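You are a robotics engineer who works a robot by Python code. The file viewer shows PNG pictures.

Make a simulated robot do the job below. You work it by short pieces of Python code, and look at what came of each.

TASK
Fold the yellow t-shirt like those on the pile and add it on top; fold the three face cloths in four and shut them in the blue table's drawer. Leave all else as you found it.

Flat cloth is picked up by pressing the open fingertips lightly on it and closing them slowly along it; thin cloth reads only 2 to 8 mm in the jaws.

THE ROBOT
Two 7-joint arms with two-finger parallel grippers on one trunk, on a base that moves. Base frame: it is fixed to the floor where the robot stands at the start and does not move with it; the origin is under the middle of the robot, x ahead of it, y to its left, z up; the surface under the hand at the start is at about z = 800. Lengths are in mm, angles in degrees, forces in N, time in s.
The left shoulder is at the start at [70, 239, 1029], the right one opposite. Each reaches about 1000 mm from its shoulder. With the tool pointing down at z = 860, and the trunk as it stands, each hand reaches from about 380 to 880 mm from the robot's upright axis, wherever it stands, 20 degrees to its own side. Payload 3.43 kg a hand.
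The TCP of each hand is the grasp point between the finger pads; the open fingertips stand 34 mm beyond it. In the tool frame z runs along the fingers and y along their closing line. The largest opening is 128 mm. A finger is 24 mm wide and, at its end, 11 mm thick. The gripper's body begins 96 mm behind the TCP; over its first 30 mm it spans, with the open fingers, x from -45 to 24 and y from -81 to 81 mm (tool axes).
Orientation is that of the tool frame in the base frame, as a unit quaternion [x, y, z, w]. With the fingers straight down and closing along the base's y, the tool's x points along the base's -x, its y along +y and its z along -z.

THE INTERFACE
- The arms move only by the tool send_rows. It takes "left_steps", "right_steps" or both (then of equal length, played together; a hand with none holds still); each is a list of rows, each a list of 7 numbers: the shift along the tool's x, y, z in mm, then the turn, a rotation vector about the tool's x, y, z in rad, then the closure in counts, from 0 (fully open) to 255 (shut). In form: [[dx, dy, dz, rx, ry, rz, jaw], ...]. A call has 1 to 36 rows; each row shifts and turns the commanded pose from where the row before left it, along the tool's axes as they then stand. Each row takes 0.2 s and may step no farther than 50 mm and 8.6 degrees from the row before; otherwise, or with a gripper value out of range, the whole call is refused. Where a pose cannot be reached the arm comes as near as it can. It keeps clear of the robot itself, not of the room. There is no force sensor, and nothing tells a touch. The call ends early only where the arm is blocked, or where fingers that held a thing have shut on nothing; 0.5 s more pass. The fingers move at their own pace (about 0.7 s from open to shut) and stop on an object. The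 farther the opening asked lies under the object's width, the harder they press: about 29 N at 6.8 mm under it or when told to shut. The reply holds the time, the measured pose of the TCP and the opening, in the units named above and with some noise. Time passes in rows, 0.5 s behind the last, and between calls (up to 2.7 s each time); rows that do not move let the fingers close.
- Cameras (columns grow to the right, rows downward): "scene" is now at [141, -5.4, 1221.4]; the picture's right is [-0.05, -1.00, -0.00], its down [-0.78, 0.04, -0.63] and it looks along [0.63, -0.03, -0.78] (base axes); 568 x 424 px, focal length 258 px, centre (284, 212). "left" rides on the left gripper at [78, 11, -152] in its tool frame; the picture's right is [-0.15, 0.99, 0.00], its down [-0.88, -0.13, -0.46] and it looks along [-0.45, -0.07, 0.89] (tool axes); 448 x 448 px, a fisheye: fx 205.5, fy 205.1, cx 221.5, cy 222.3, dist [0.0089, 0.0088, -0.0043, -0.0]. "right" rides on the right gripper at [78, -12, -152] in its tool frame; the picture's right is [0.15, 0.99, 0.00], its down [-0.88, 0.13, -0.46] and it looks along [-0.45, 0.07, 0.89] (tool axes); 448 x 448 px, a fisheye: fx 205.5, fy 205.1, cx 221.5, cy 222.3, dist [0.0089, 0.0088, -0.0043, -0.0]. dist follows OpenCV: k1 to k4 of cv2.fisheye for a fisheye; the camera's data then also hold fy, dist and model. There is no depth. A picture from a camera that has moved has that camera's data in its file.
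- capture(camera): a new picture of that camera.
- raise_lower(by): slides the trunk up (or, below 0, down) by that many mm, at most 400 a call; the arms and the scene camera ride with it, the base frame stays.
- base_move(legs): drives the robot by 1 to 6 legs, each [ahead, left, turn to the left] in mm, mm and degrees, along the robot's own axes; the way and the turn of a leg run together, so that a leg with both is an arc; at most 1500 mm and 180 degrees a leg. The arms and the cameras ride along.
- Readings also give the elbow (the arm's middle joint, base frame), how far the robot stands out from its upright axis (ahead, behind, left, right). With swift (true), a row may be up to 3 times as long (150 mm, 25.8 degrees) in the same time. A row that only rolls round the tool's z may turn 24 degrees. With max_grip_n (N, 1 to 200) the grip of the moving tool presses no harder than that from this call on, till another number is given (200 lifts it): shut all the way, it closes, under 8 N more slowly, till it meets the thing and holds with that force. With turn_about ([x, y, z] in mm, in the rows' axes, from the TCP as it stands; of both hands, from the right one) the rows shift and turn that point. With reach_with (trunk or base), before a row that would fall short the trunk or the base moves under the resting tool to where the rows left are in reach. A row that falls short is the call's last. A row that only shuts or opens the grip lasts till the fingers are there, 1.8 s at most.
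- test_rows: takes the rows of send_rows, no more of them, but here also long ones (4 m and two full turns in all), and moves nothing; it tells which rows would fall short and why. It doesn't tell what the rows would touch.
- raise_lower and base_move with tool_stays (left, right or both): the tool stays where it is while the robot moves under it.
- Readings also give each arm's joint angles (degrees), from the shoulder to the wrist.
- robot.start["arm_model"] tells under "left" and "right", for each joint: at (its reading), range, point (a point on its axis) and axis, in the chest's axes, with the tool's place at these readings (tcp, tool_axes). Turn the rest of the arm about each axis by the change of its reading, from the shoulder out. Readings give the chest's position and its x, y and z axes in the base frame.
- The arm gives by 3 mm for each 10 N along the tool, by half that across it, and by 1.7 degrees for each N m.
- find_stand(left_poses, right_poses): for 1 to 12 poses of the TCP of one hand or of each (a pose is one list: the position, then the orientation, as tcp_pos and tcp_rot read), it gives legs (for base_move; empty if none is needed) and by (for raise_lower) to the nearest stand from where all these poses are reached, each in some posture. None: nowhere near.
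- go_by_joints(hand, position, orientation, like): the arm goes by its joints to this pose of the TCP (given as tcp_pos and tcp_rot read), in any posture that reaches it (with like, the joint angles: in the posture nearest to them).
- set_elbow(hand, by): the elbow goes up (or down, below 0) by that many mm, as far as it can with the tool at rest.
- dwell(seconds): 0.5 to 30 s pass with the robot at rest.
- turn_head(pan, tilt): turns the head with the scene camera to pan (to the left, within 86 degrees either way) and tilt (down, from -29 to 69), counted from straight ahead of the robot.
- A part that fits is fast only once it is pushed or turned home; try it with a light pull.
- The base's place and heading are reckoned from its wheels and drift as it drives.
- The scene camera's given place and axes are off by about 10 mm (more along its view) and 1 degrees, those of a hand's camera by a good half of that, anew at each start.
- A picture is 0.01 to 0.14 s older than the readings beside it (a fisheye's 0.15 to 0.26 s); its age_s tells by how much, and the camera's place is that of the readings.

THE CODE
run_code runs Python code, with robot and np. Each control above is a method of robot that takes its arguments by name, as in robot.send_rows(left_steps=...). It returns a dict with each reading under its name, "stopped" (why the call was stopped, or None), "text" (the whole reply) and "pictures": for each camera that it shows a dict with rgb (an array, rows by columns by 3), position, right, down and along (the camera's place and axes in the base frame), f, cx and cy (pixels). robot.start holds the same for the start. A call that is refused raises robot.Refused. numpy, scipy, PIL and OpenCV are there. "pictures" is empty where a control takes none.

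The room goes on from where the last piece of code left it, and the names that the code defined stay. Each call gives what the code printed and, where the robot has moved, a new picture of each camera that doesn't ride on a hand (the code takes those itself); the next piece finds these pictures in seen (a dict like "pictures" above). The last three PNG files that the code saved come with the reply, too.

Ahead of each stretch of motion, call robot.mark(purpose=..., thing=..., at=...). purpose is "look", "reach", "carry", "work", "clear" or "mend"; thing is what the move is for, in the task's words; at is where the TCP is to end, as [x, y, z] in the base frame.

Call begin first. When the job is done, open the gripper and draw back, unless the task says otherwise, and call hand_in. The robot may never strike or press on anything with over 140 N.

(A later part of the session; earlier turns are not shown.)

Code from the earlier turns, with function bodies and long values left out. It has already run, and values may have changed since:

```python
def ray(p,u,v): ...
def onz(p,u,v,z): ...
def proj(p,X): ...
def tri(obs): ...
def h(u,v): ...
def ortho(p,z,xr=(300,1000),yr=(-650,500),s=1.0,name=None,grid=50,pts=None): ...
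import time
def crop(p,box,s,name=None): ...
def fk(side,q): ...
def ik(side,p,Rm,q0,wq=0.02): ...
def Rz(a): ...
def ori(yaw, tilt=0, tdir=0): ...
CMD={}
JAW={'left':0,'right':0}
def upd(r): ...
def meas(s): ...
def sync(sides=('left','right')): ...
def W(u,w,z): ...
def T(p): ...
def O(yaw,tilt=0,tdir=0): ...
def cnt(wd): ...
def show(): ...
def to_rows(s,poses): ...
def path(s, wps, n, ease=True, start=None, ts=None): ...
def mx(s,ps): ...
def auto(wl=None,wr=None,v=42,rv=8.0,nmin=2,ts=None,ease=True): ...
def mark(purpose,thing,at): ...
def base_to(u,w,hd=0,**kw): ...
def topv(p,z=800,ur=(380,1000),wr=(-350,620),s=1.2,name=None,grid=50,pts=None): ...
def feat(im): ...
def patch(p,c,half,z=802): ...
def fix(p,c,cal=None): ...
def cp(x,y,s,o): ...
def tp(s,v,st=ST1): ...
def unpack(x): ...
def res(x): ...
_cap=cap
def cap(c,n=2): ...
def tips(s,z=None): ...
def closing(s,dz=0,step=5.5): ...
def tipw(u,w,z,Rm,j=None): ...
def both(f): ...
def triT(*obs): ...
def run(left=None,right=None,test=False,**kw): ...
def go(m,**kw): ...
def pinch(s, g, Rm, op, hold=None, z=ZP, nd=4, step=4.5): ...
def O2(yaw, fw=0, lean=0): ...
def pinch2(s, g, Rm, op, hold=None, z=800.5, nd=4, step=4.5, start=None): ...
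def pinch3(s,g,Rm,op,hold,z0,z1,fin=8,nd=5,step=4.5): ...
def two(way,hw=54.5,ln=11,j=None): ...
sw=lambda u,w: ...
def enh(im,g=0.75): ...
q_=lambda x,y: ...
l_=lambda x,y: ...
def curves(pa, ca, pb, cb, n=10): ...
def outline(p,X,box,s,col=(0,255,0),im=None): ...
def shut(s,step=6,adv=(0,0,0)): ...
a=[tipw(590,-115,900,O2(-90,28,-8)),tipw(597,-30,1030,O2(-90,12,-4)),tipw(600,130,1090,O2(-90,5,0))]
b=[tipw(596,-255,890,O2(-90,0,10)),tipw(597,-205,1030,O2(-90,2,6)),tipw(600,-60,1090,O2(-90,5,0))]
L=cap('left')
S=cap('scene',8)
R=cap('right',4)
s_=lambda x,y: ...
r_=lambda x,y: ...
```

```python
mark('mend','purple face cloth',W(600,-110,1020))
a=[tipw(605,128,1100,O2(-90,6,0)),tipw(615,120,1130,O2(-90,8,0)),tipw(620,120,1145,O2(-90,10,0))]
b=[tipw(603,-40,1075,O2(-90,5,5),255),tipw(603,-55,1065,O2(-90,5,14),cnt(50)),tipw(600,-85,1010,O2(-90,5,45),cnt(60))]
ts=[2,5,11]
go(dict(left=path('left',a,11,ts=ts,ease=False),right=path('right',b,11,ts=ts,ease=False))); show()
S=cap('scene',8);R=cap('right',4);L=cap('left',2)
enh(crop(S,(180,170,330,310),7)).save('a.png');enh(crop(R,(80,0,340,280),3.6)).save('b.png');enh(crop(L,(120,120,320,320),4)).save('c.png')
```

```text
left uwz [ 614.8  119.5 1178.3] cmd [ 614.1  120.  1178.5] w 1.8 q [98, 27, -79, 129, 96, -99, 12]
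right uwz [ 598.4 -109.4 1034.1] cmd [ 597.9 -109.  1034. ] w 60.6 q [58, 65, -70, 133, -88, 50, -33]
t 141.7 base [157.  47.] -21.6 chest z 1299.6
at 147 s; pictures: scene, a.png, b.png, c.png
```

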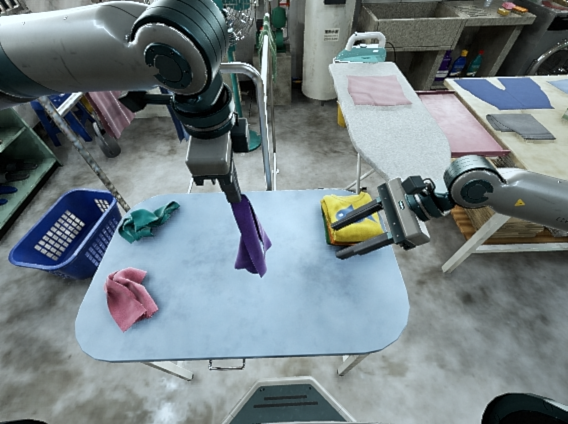

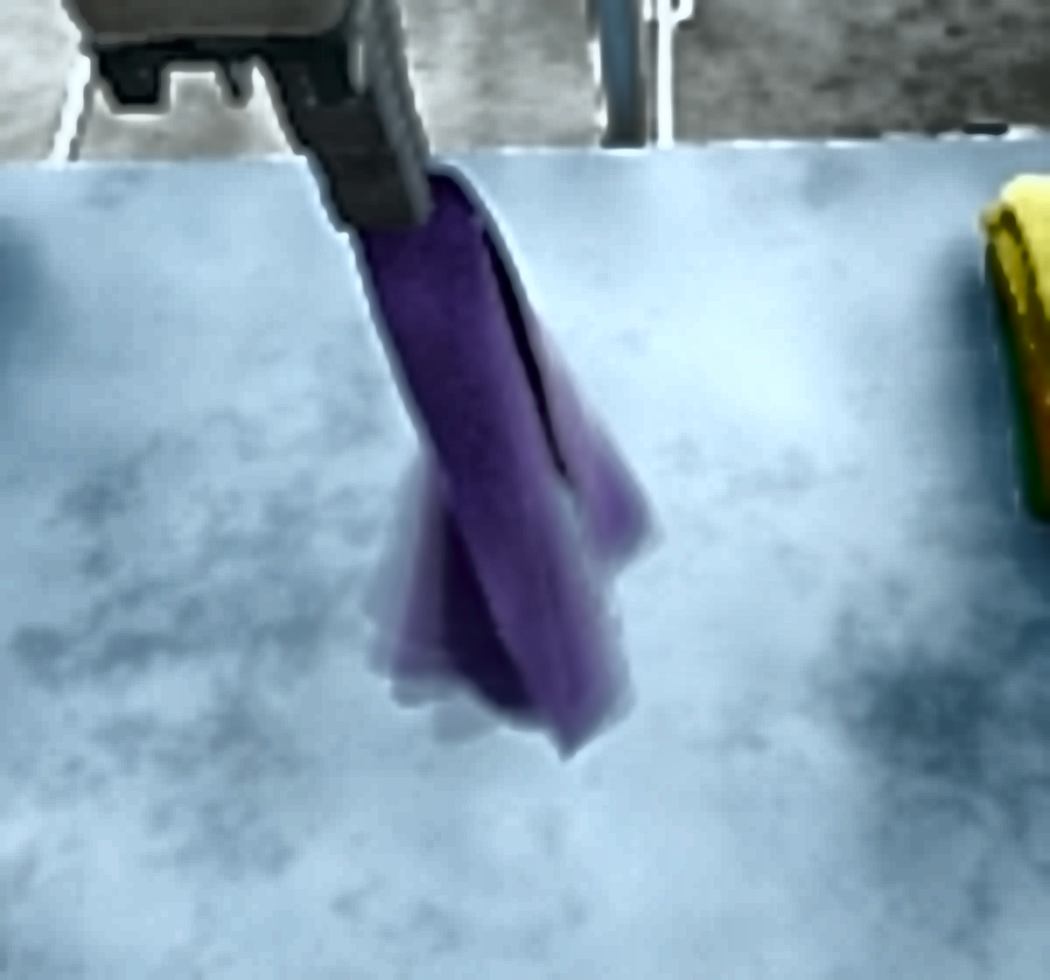

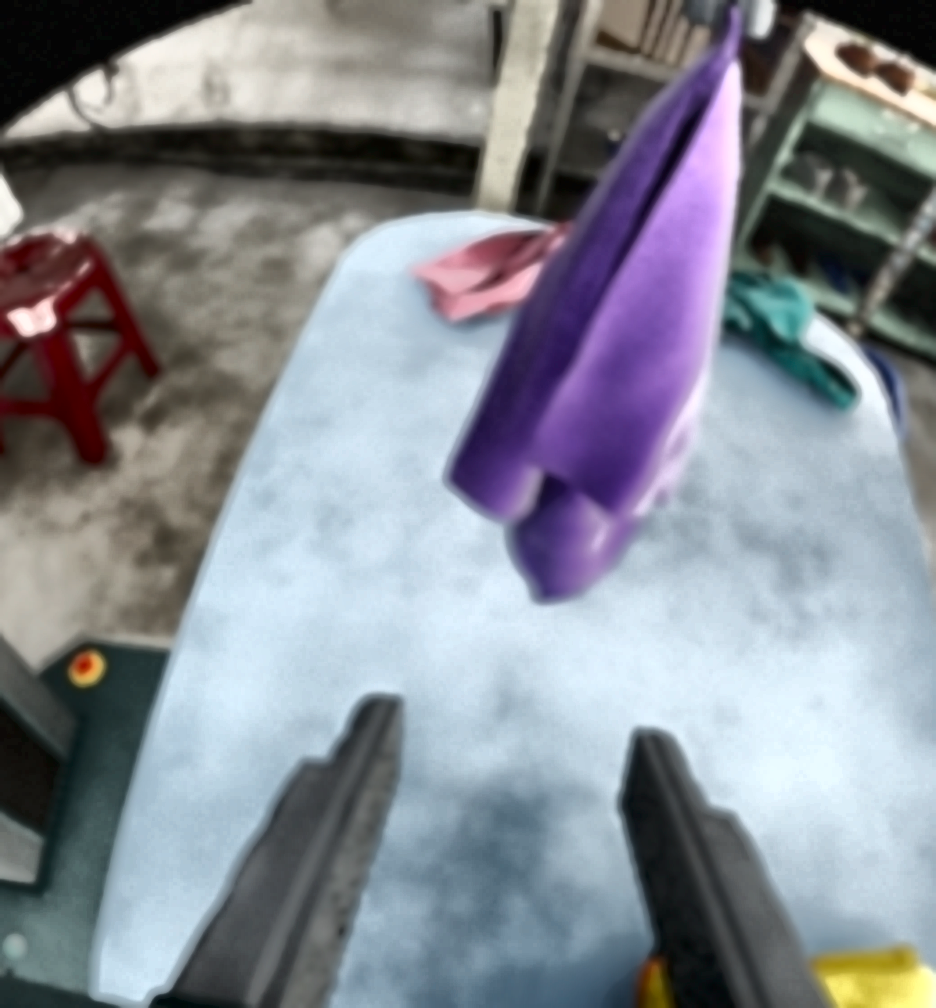

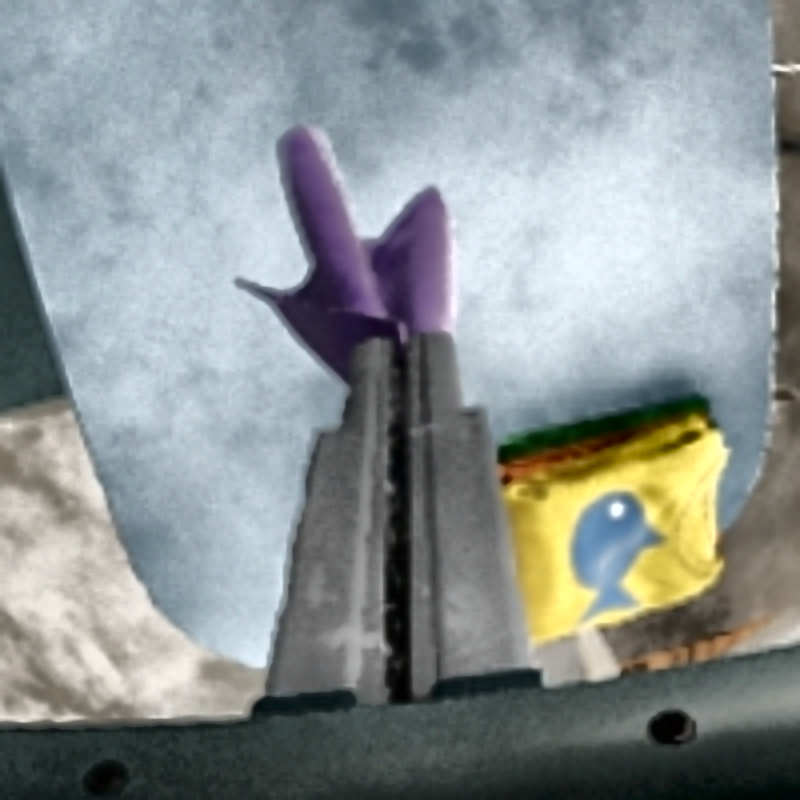

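```python
S=cap('scene',3);R=cap('right',3);L=cap('left',2)
enh(crop(S,(205,180,305,295),9)).save('a.png');enh(crop(R,(180,0,310,185),5.6)).save('b.png');enh(crop(L,(160,135,260,235),9)).save('c.png')
```

```text
at 148 s; pictures: a.png, b.png, c.png
```

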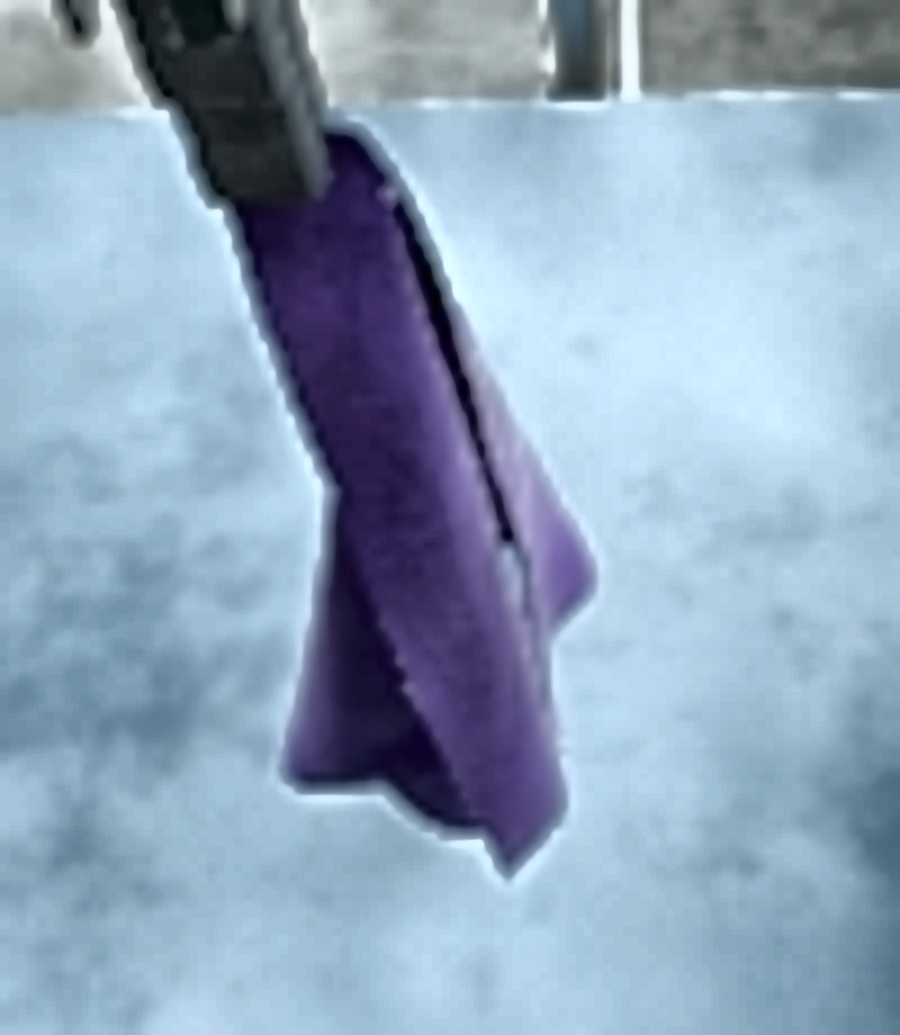

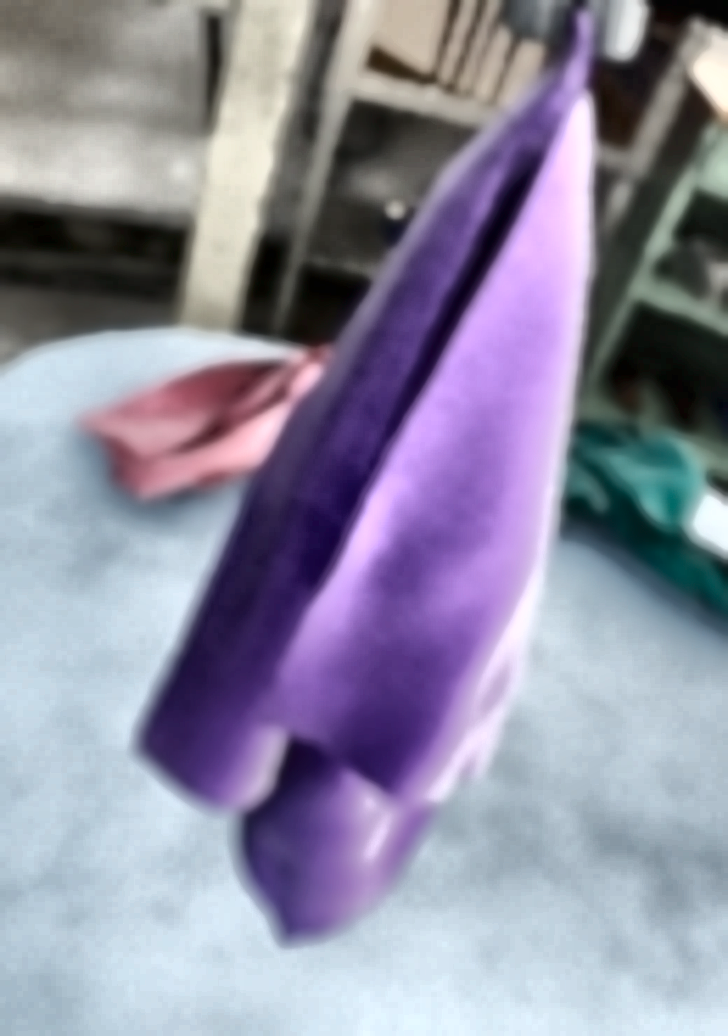

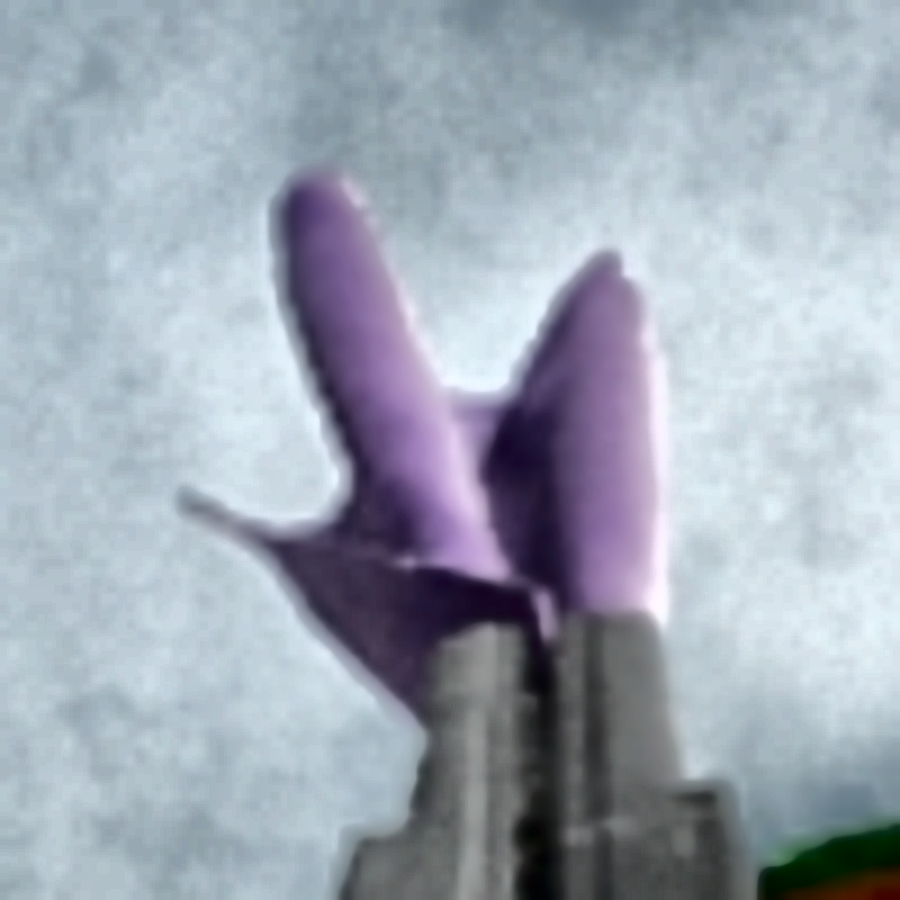

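```python
s_=lambda x,y:(S,cp(x,y,9,(205,180))); r_=lambda x,y:(R,cp(x,y,5.6,(180,0))); l_=lambda x,y:(L,cp(x,y,9,(160,135)))
print('P1',triT(s_(510,878),r_(137,750),l_(183,497)))
print('P1 lobe',triT(s_(565,805),r_(230,810)))
print('Q',triT(s_(550,715),r_(275,715)),triT(s_(548,640),r_(275,715)),triT(s_(550,690),r_(280,670)))
print('Q lobe',triT(s_(595,585),r_(400,802)))
print('edge',triT(s_(510,540),r_(350,530)),triT(s_(455,360),r_(455,330)))
print('left lobe',triT(s_(285,775),l_(310,175)))
crop(S,(240,215,290,285),14,'a.png');crop(R,(195,85,280,175),11,'b.png');
```

```text
P1 (array([566.,  87., 914.]), [0.7, 0.5, 0.6])
P1 lobe (array([596.,  75., 903.]), [3.3, 3.3])
Q (array([600.,  76., 948.]), [3.8, 3.8]) (array([607.,  72., 959.]), [5.3, 5.3]) (array([598.,  75., 966.]), [4.1, 4.1])
Q lobe (array([643.,  63., 939.]), [1.1, 1.1])
edge (array([ 607.,   80., 1017.]), [0.5, 0.5]) (array([ 617.,   88., 1076.]), [1.0, 1.0])
left lobe (array([609., 153., 896.]), [0.8, 0.8])
at 148 s; pictures: a.png, b.png
```

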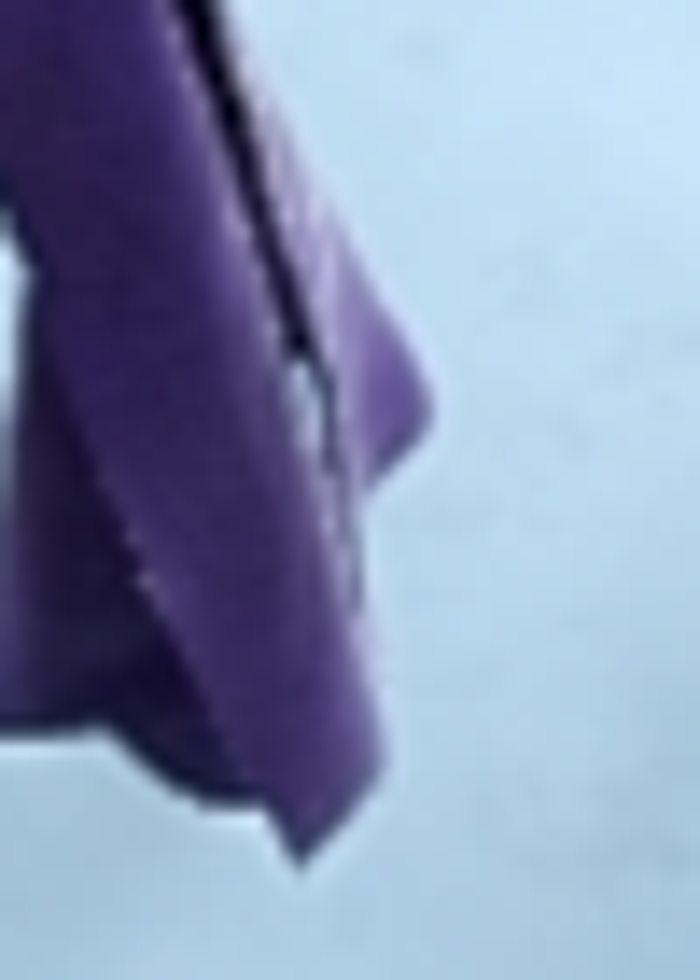

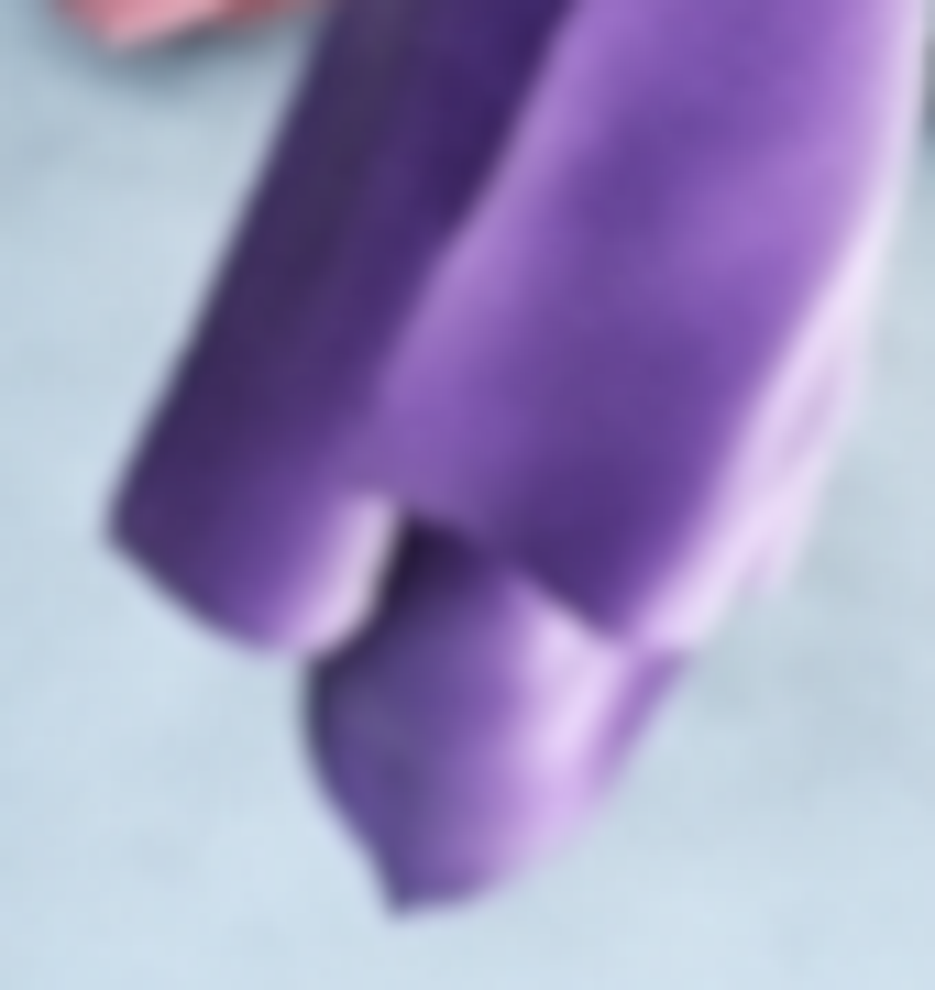

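```python
mark('reach','purple face cloth',W(649,65,930))
a=path('left',[tipw(600,130,1145,O2(20,0,-4))],20)
b=path('right',[tipw(645,5,968,O2(-90,0,56),cnt(50))],20)
go(dict(left=a,right=b)); show()
time.sleep(0)
for i in range(3): _cap('scene',1)
S=cap('scene',1);R=cap('right',1);L=cap('left',1)
enh(crop(S,(200,180,320,295),8)).save('a.png');enh(crop(R,(130,0,320,240),4.3)).save('b.png');enh(crop(L,(160,135,290,265),7)).save('c.png')
```

```text
left uwz [ 600.2  131.7 1178.7] cmd [ 600.   132.4 1178.9] w 1.8 q [102, 32, -83, 127, 106, -90, 116]
right uwz [644.9 -23.2 986.7] cmd [645.  -23.2 987. ] w 51.5 q [53, 51, -72, 119, -83, 42, -40]
t 152.8 base [157.  47.] -21.6 chest z 1298.8
at 155 s; pictures: scene, a.png, b.png, c.png
```

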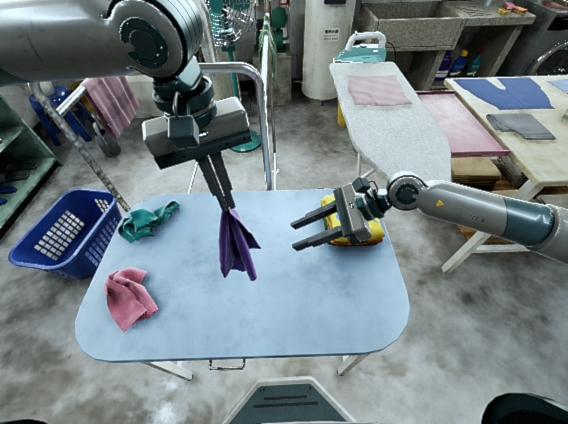

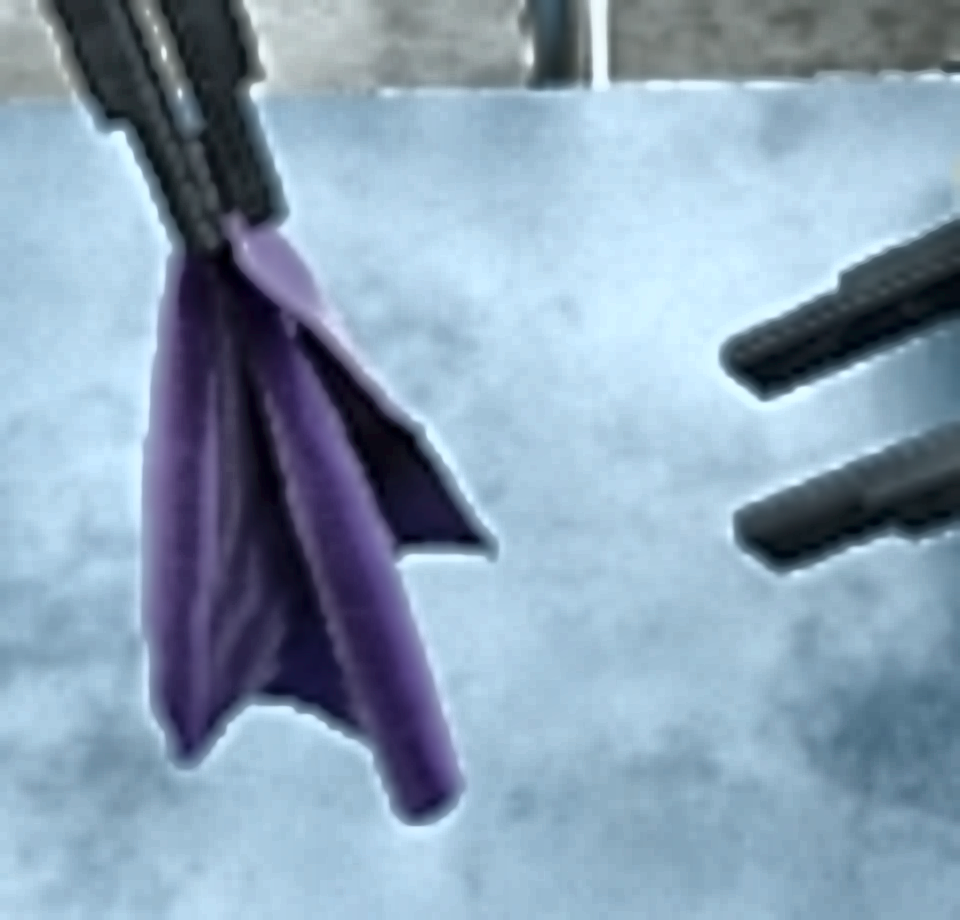

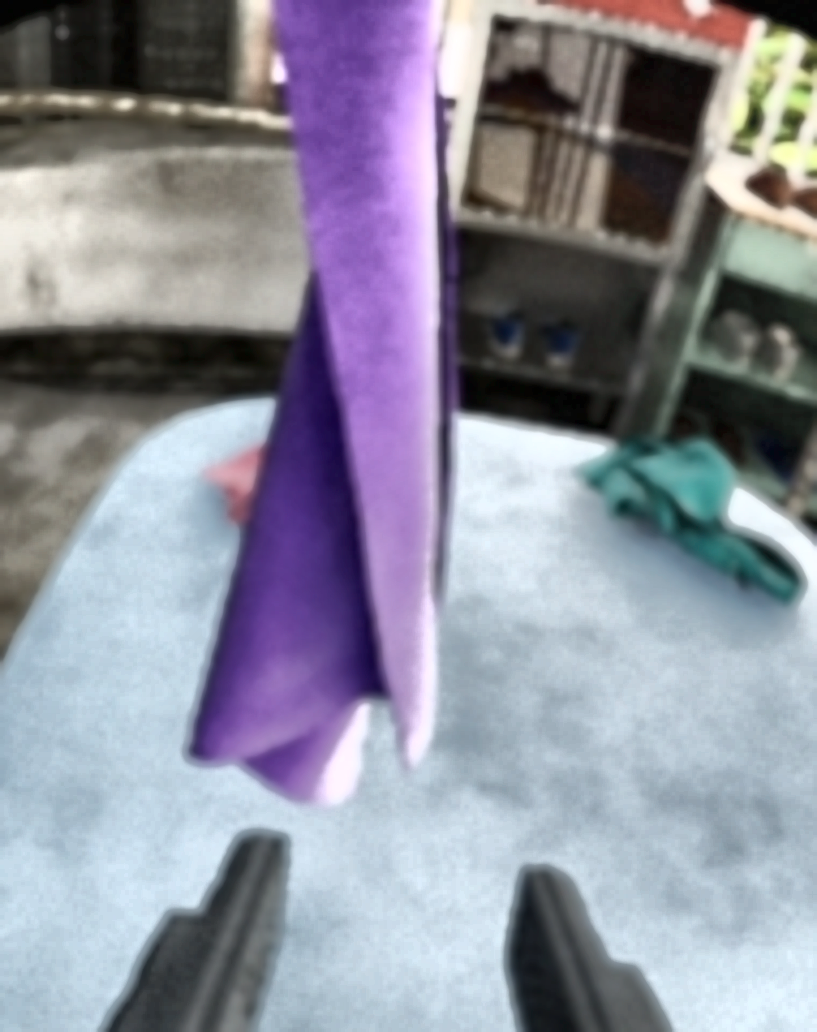

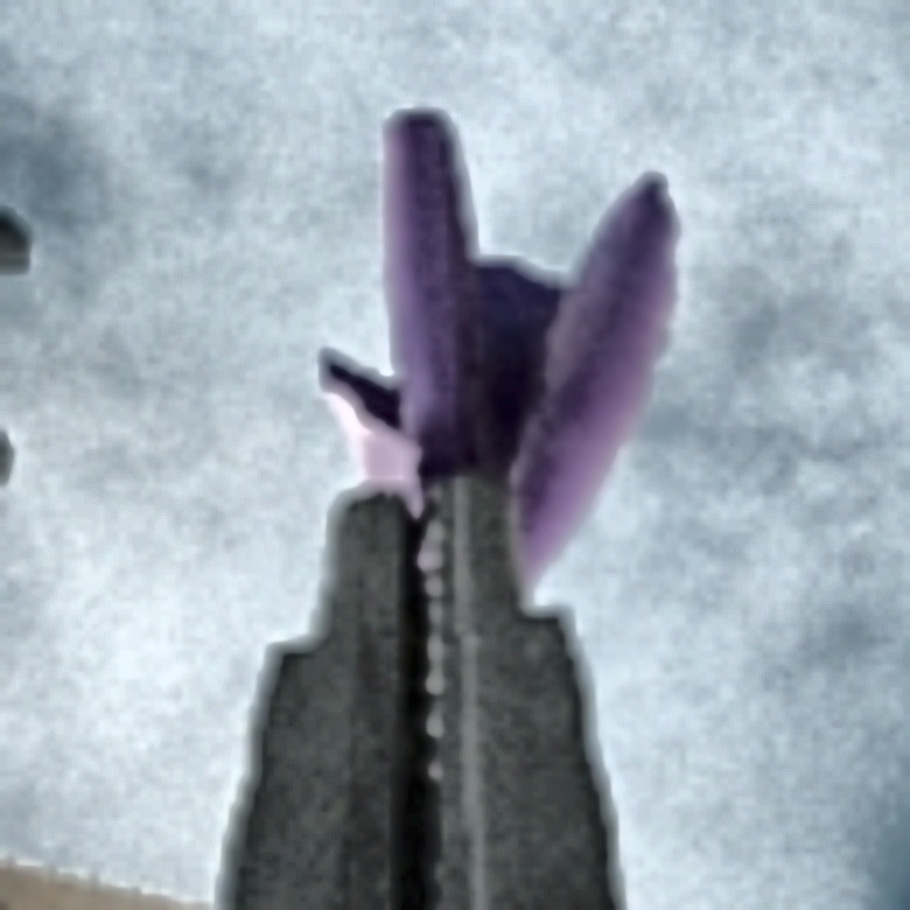

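```python
s_=lambda x,y:(S,cp(x,y,8,(200,180))); r_=lambda x,y:(R,cp(x,y,4.3,(130,0))); l_=lambda x,y:(L,cp(x,y,7,(160,135)))
print('P1',triT(s_(495,553),r_(411,770),l_(322,352)),triT(s_(495,553),r_(411,770)))
print('edge up',triT(s_(420,425),r_(365,560)), 'lobe',triT(s_(420,822),r_(195,757),l_(420,110)))
print('bottom edge',triT(s_(400,545),l_(395,380)))
S2=cap('scene',1); crop(S2,(200,180,320,295),8,'a.png');
```

```text
P1 (array([646.,  89., 913.]), [0.8, 0.6, 0.2]) (array([646.,  89., 913.]), [0.7, 0.7])
edge up (array([631., 100., 994.]), [9.1, 9.1]) lobe (array([569., 108., 885.]), [5.6, 0.2, 5.4])
bottom edge (array([646., 116., 924.]), [3.0, 3.0])
at 156 s; pictures: a.png
```

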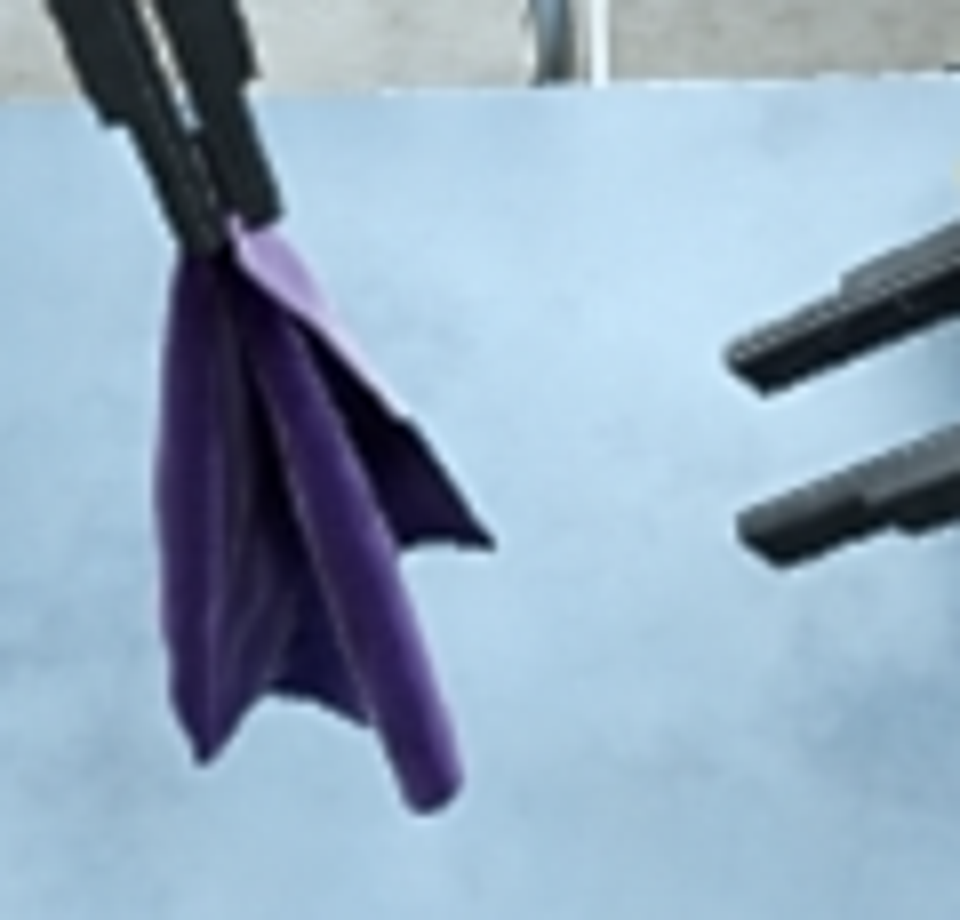

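```python
RR_=O2(-90,0,60)
b=path('right',[tipw(645,70,940,RR_,cnt(36)),tipw(645,110,916,RR_)],7)
mark('reach','purple face cloth',b[-1][0])
go(dict(right=b))
R=cap('right',1);S=cap('scene',1)
enh(crop(R,(150,100,300,260),5)).save('b.png');crop(S,(200,180,320,295),8,'a.png')
run(right=shut('right',9)); show()
R=cap('right',1);enh(crop(R,(150,100,300,260),5)).save('c.png')
```

```text
left uwz [ 600.3  132.3 1178.7] cmd [ 600.   132.4 1178.9] w 1.8 q [102, 32, -83, 127, 106, -90, 116]
right uwz [644.9  81.4 933.4] cmd [645.   80.6 933. ] w 1.9 q [49, 38, -76, 112, -94, 35, -36]
t 164.6 base [157.  47.] -21.6 chest z 1298.6
at 165 s; pictures: scene, b.png, a.png, c.png
```

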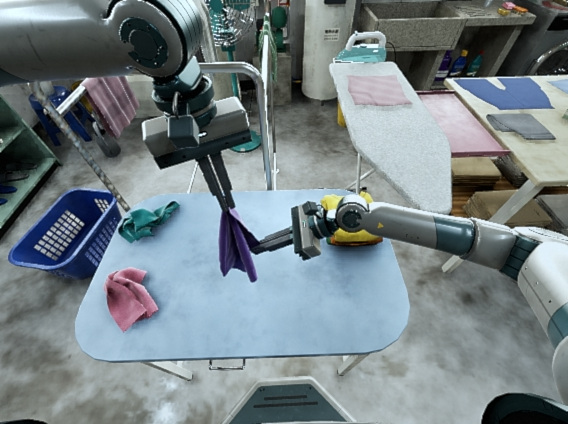

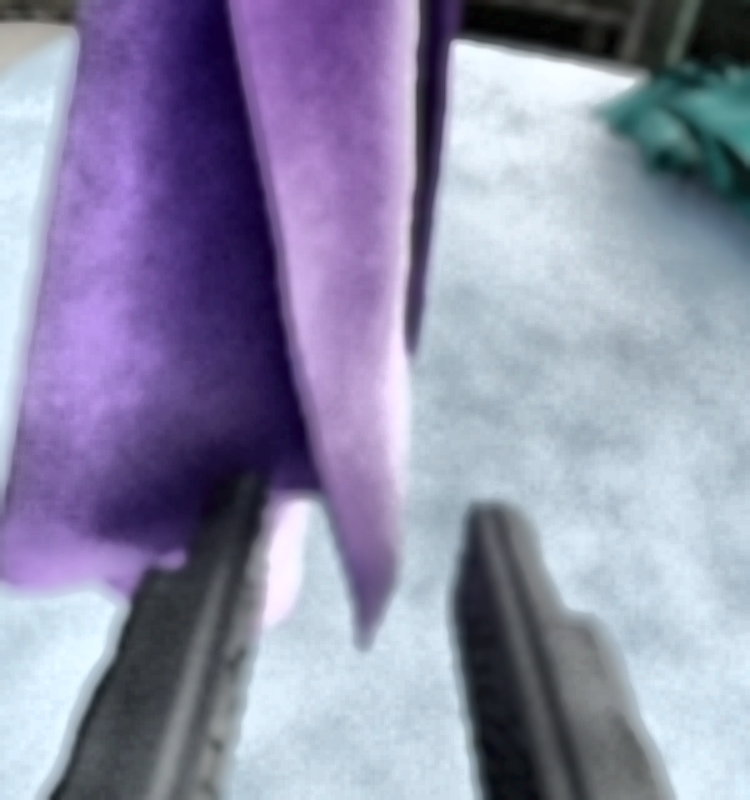

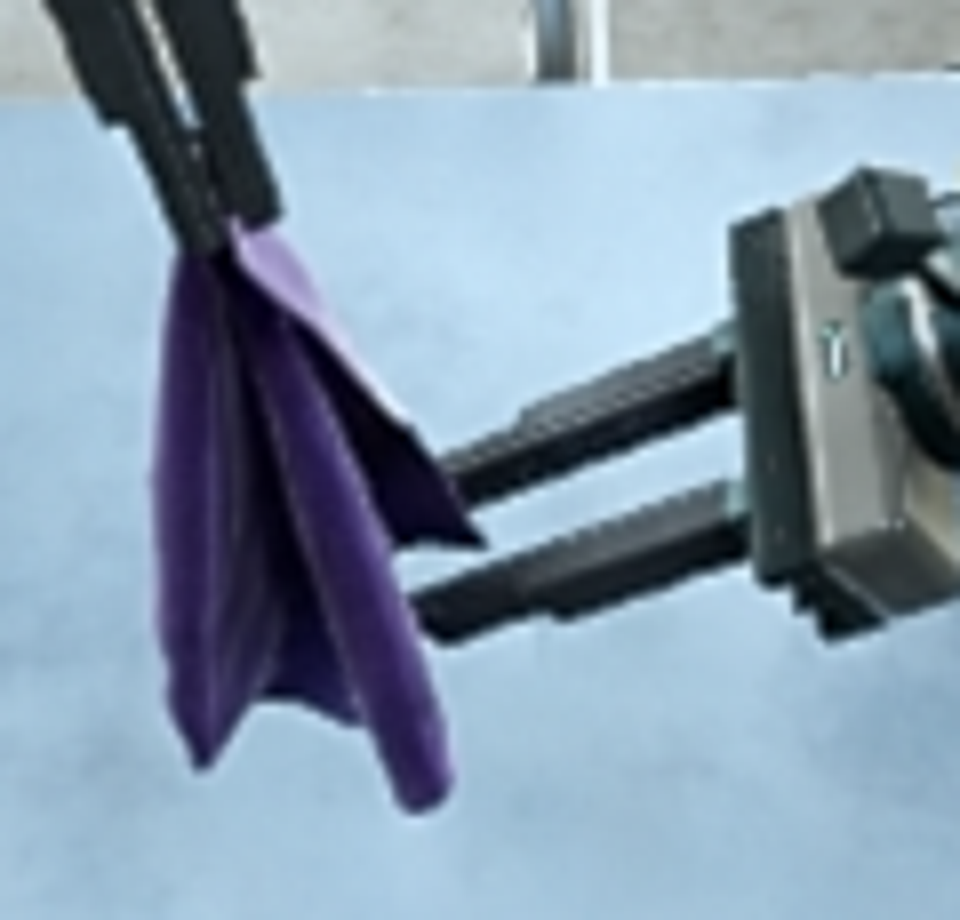

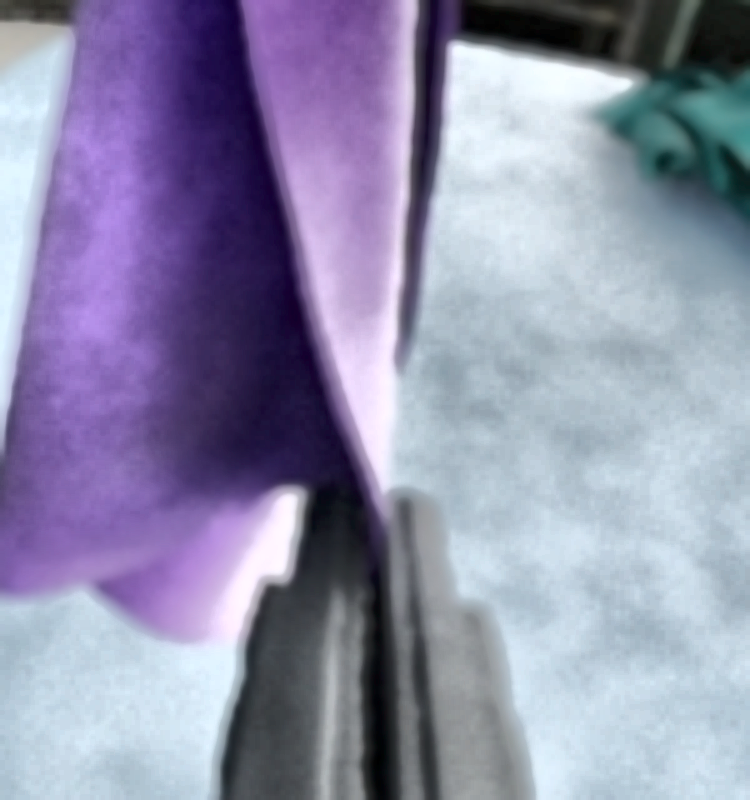

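```python
def OL(yaw,fw,lean): return O2(yaw,fw,lean)
mark('work','purple face cloth',W(560,150,1095))
a=[tipw(590,140,1125,O2(32,-3,-10)),tipw(560,142,1065,O2(48,-10,-25))]
b=[tipw(615,10,975,O2(-90,-4,32)),tipw(560,-82,1065,O2(-90,-10,0))]
go(auto(a,b,v=25,rv=6,ts=[1,2])); show()
for i in range(2): _cap('scene',1)
S=cap('scene',2);R=cap('right',1);L=cap('left',1)
crop(S,(180,170,380,340),5.5,'a.png');crop(R,(60,0,380,320),3,'b.png');crop(L,(60,0,380,320),3,'c.png');
```

```text
left uwz [ 565.5  156.2 1095.2] cmd [ 565.4  156.4 1095.3] w 1.8 q [86, 49, -83, 133, 103, -70, 133]
right uwz [ 565.6  -80.2 1098.5] cmd [ 565.9  -82.  1098.5] w 1.9 q [89, 36, -82, 130, -77, 95, 5]
t 167.9 base [157.  47.] -21.6 chest z 1299.1
at 171 s; pictures: scene, a.png, b.png, c.png
```

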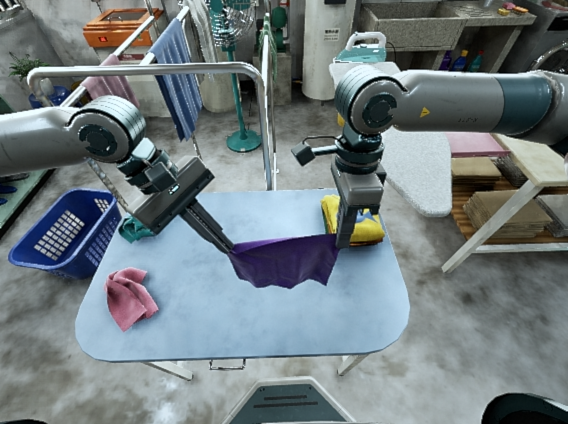

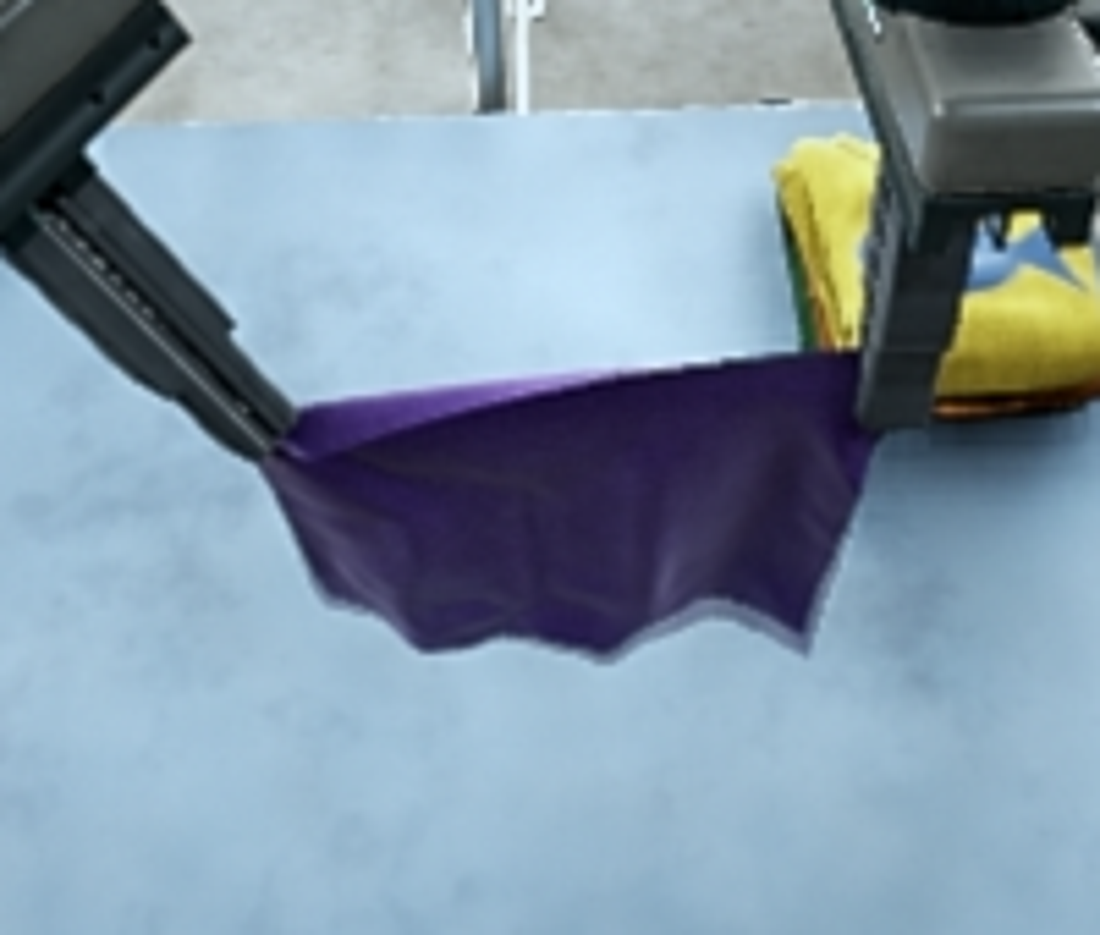

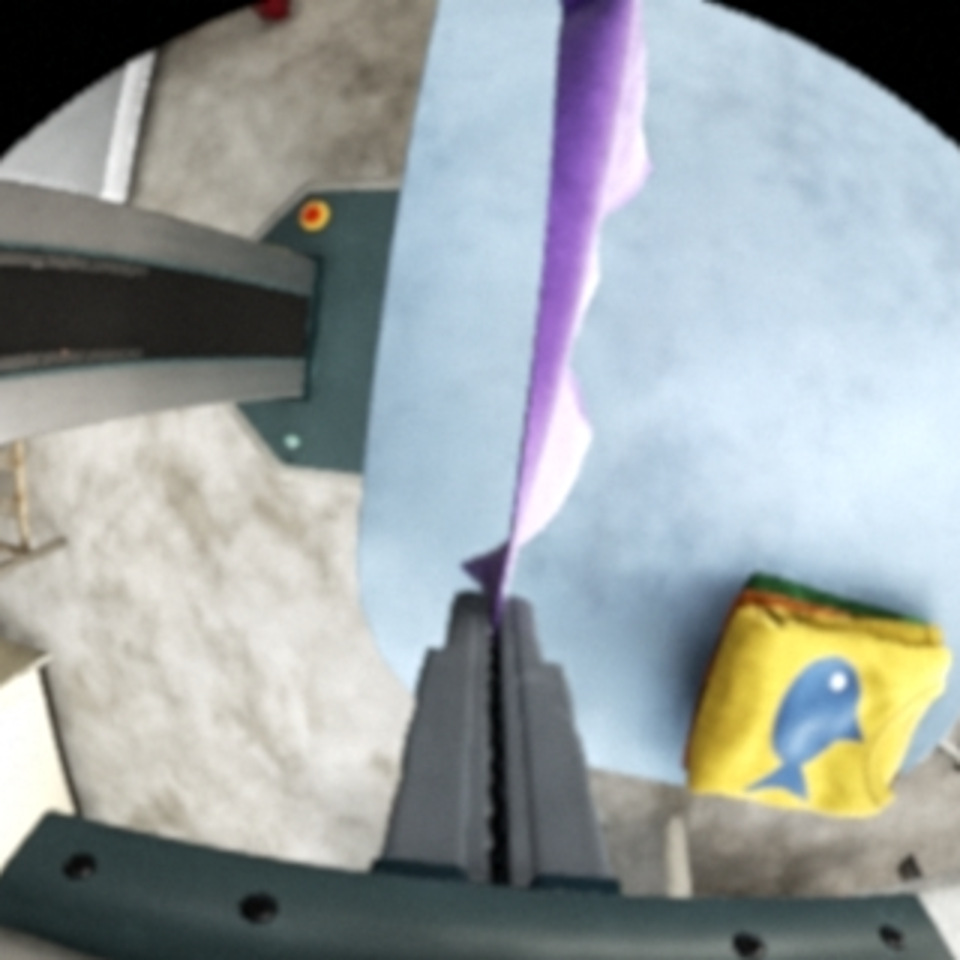

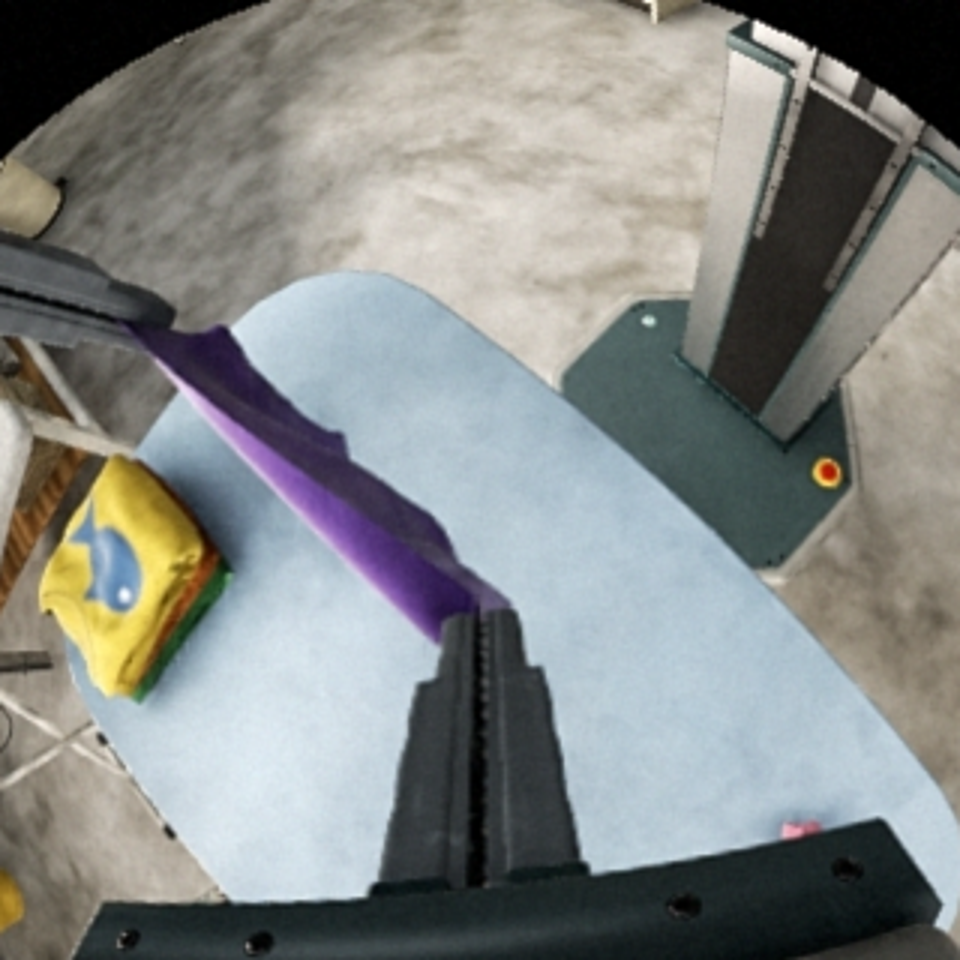

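```python
S=cap('scene',1);R=cap('right',1);L=cap('left',1)
s_=lambda x,y:(S,cp(x,y,5.5,(180,170))); r_=lambda x,y:(R,cp(x,y,3,(60,0))); l_=lambda x,y:(L,cp(x,y,3,(60,0)))
print('BR',triT(s_(807,652),r_(462,567),l_(225,327)))
for t in (600,650,700): print(T(S['position']+ray(S,*s_(325,598)[1])*t).round(0))
crop(S,(180,170,380,340),5.5,'a.png');
```

```text
BR (array([ 527.,  -72., 1004.]), [37.6, 14.9, 23.8])
[545. 136. 958.]
[566. 143. 913.]
[587. 151. 869.]
at 171 s; pictures: a.png
```

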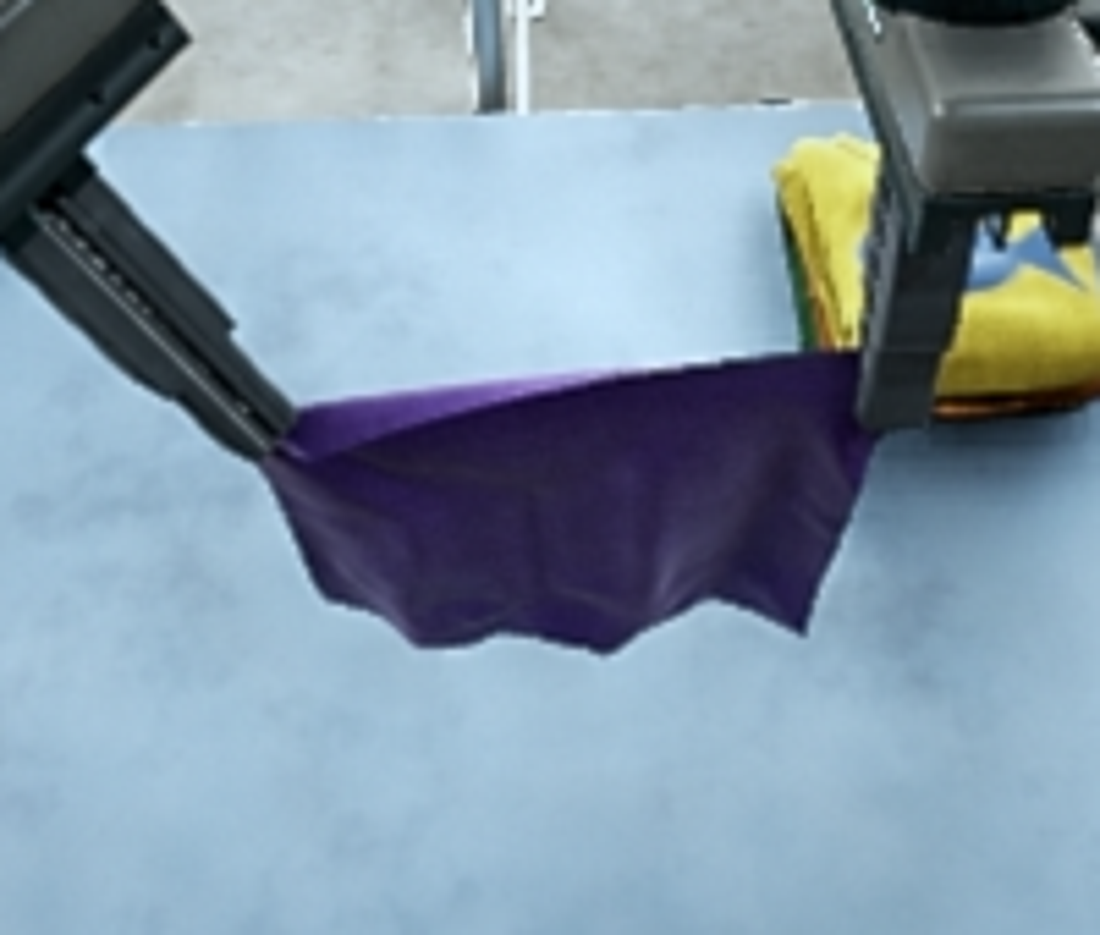

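```python
crop(L,(80,90,240,220),6,'b.png');crop(R,(190,0,300,210),4.5,'c.png')
print(triT(s_(805,635),r_(462,567)),triT(s_(805,635),l_(345,435)),triT(s_(805,635),l_(225,327)))
for t in (600,650,700,750): 
    X=S['position']+ray(S,*s_(805,635)[1])*t; print(T(X).round(0),((proj(L,X)+.5-[80,90])*6).round(0),((proj(R,X)+.5-[190,0])*4.5).round(0))
```

```text
(array([525., -76., 963.]), [21.2, 21.2]) (array([557., -71., 864.]), [2.7, 2.7]) (array([ 520.,  -55., 1025.]), [26.8, 26.8])
[524. -57. 949.] [545. 197.] [117. 721.]
[543. -66. 904.] [552. 277.] [190. 734.]
[562. -74. 858.] [557. 342.] [246. 744.]
[580. -82. 813.] [563. 396.] [290. 753.]
at 171 s; pictures: b.png, c.png
```

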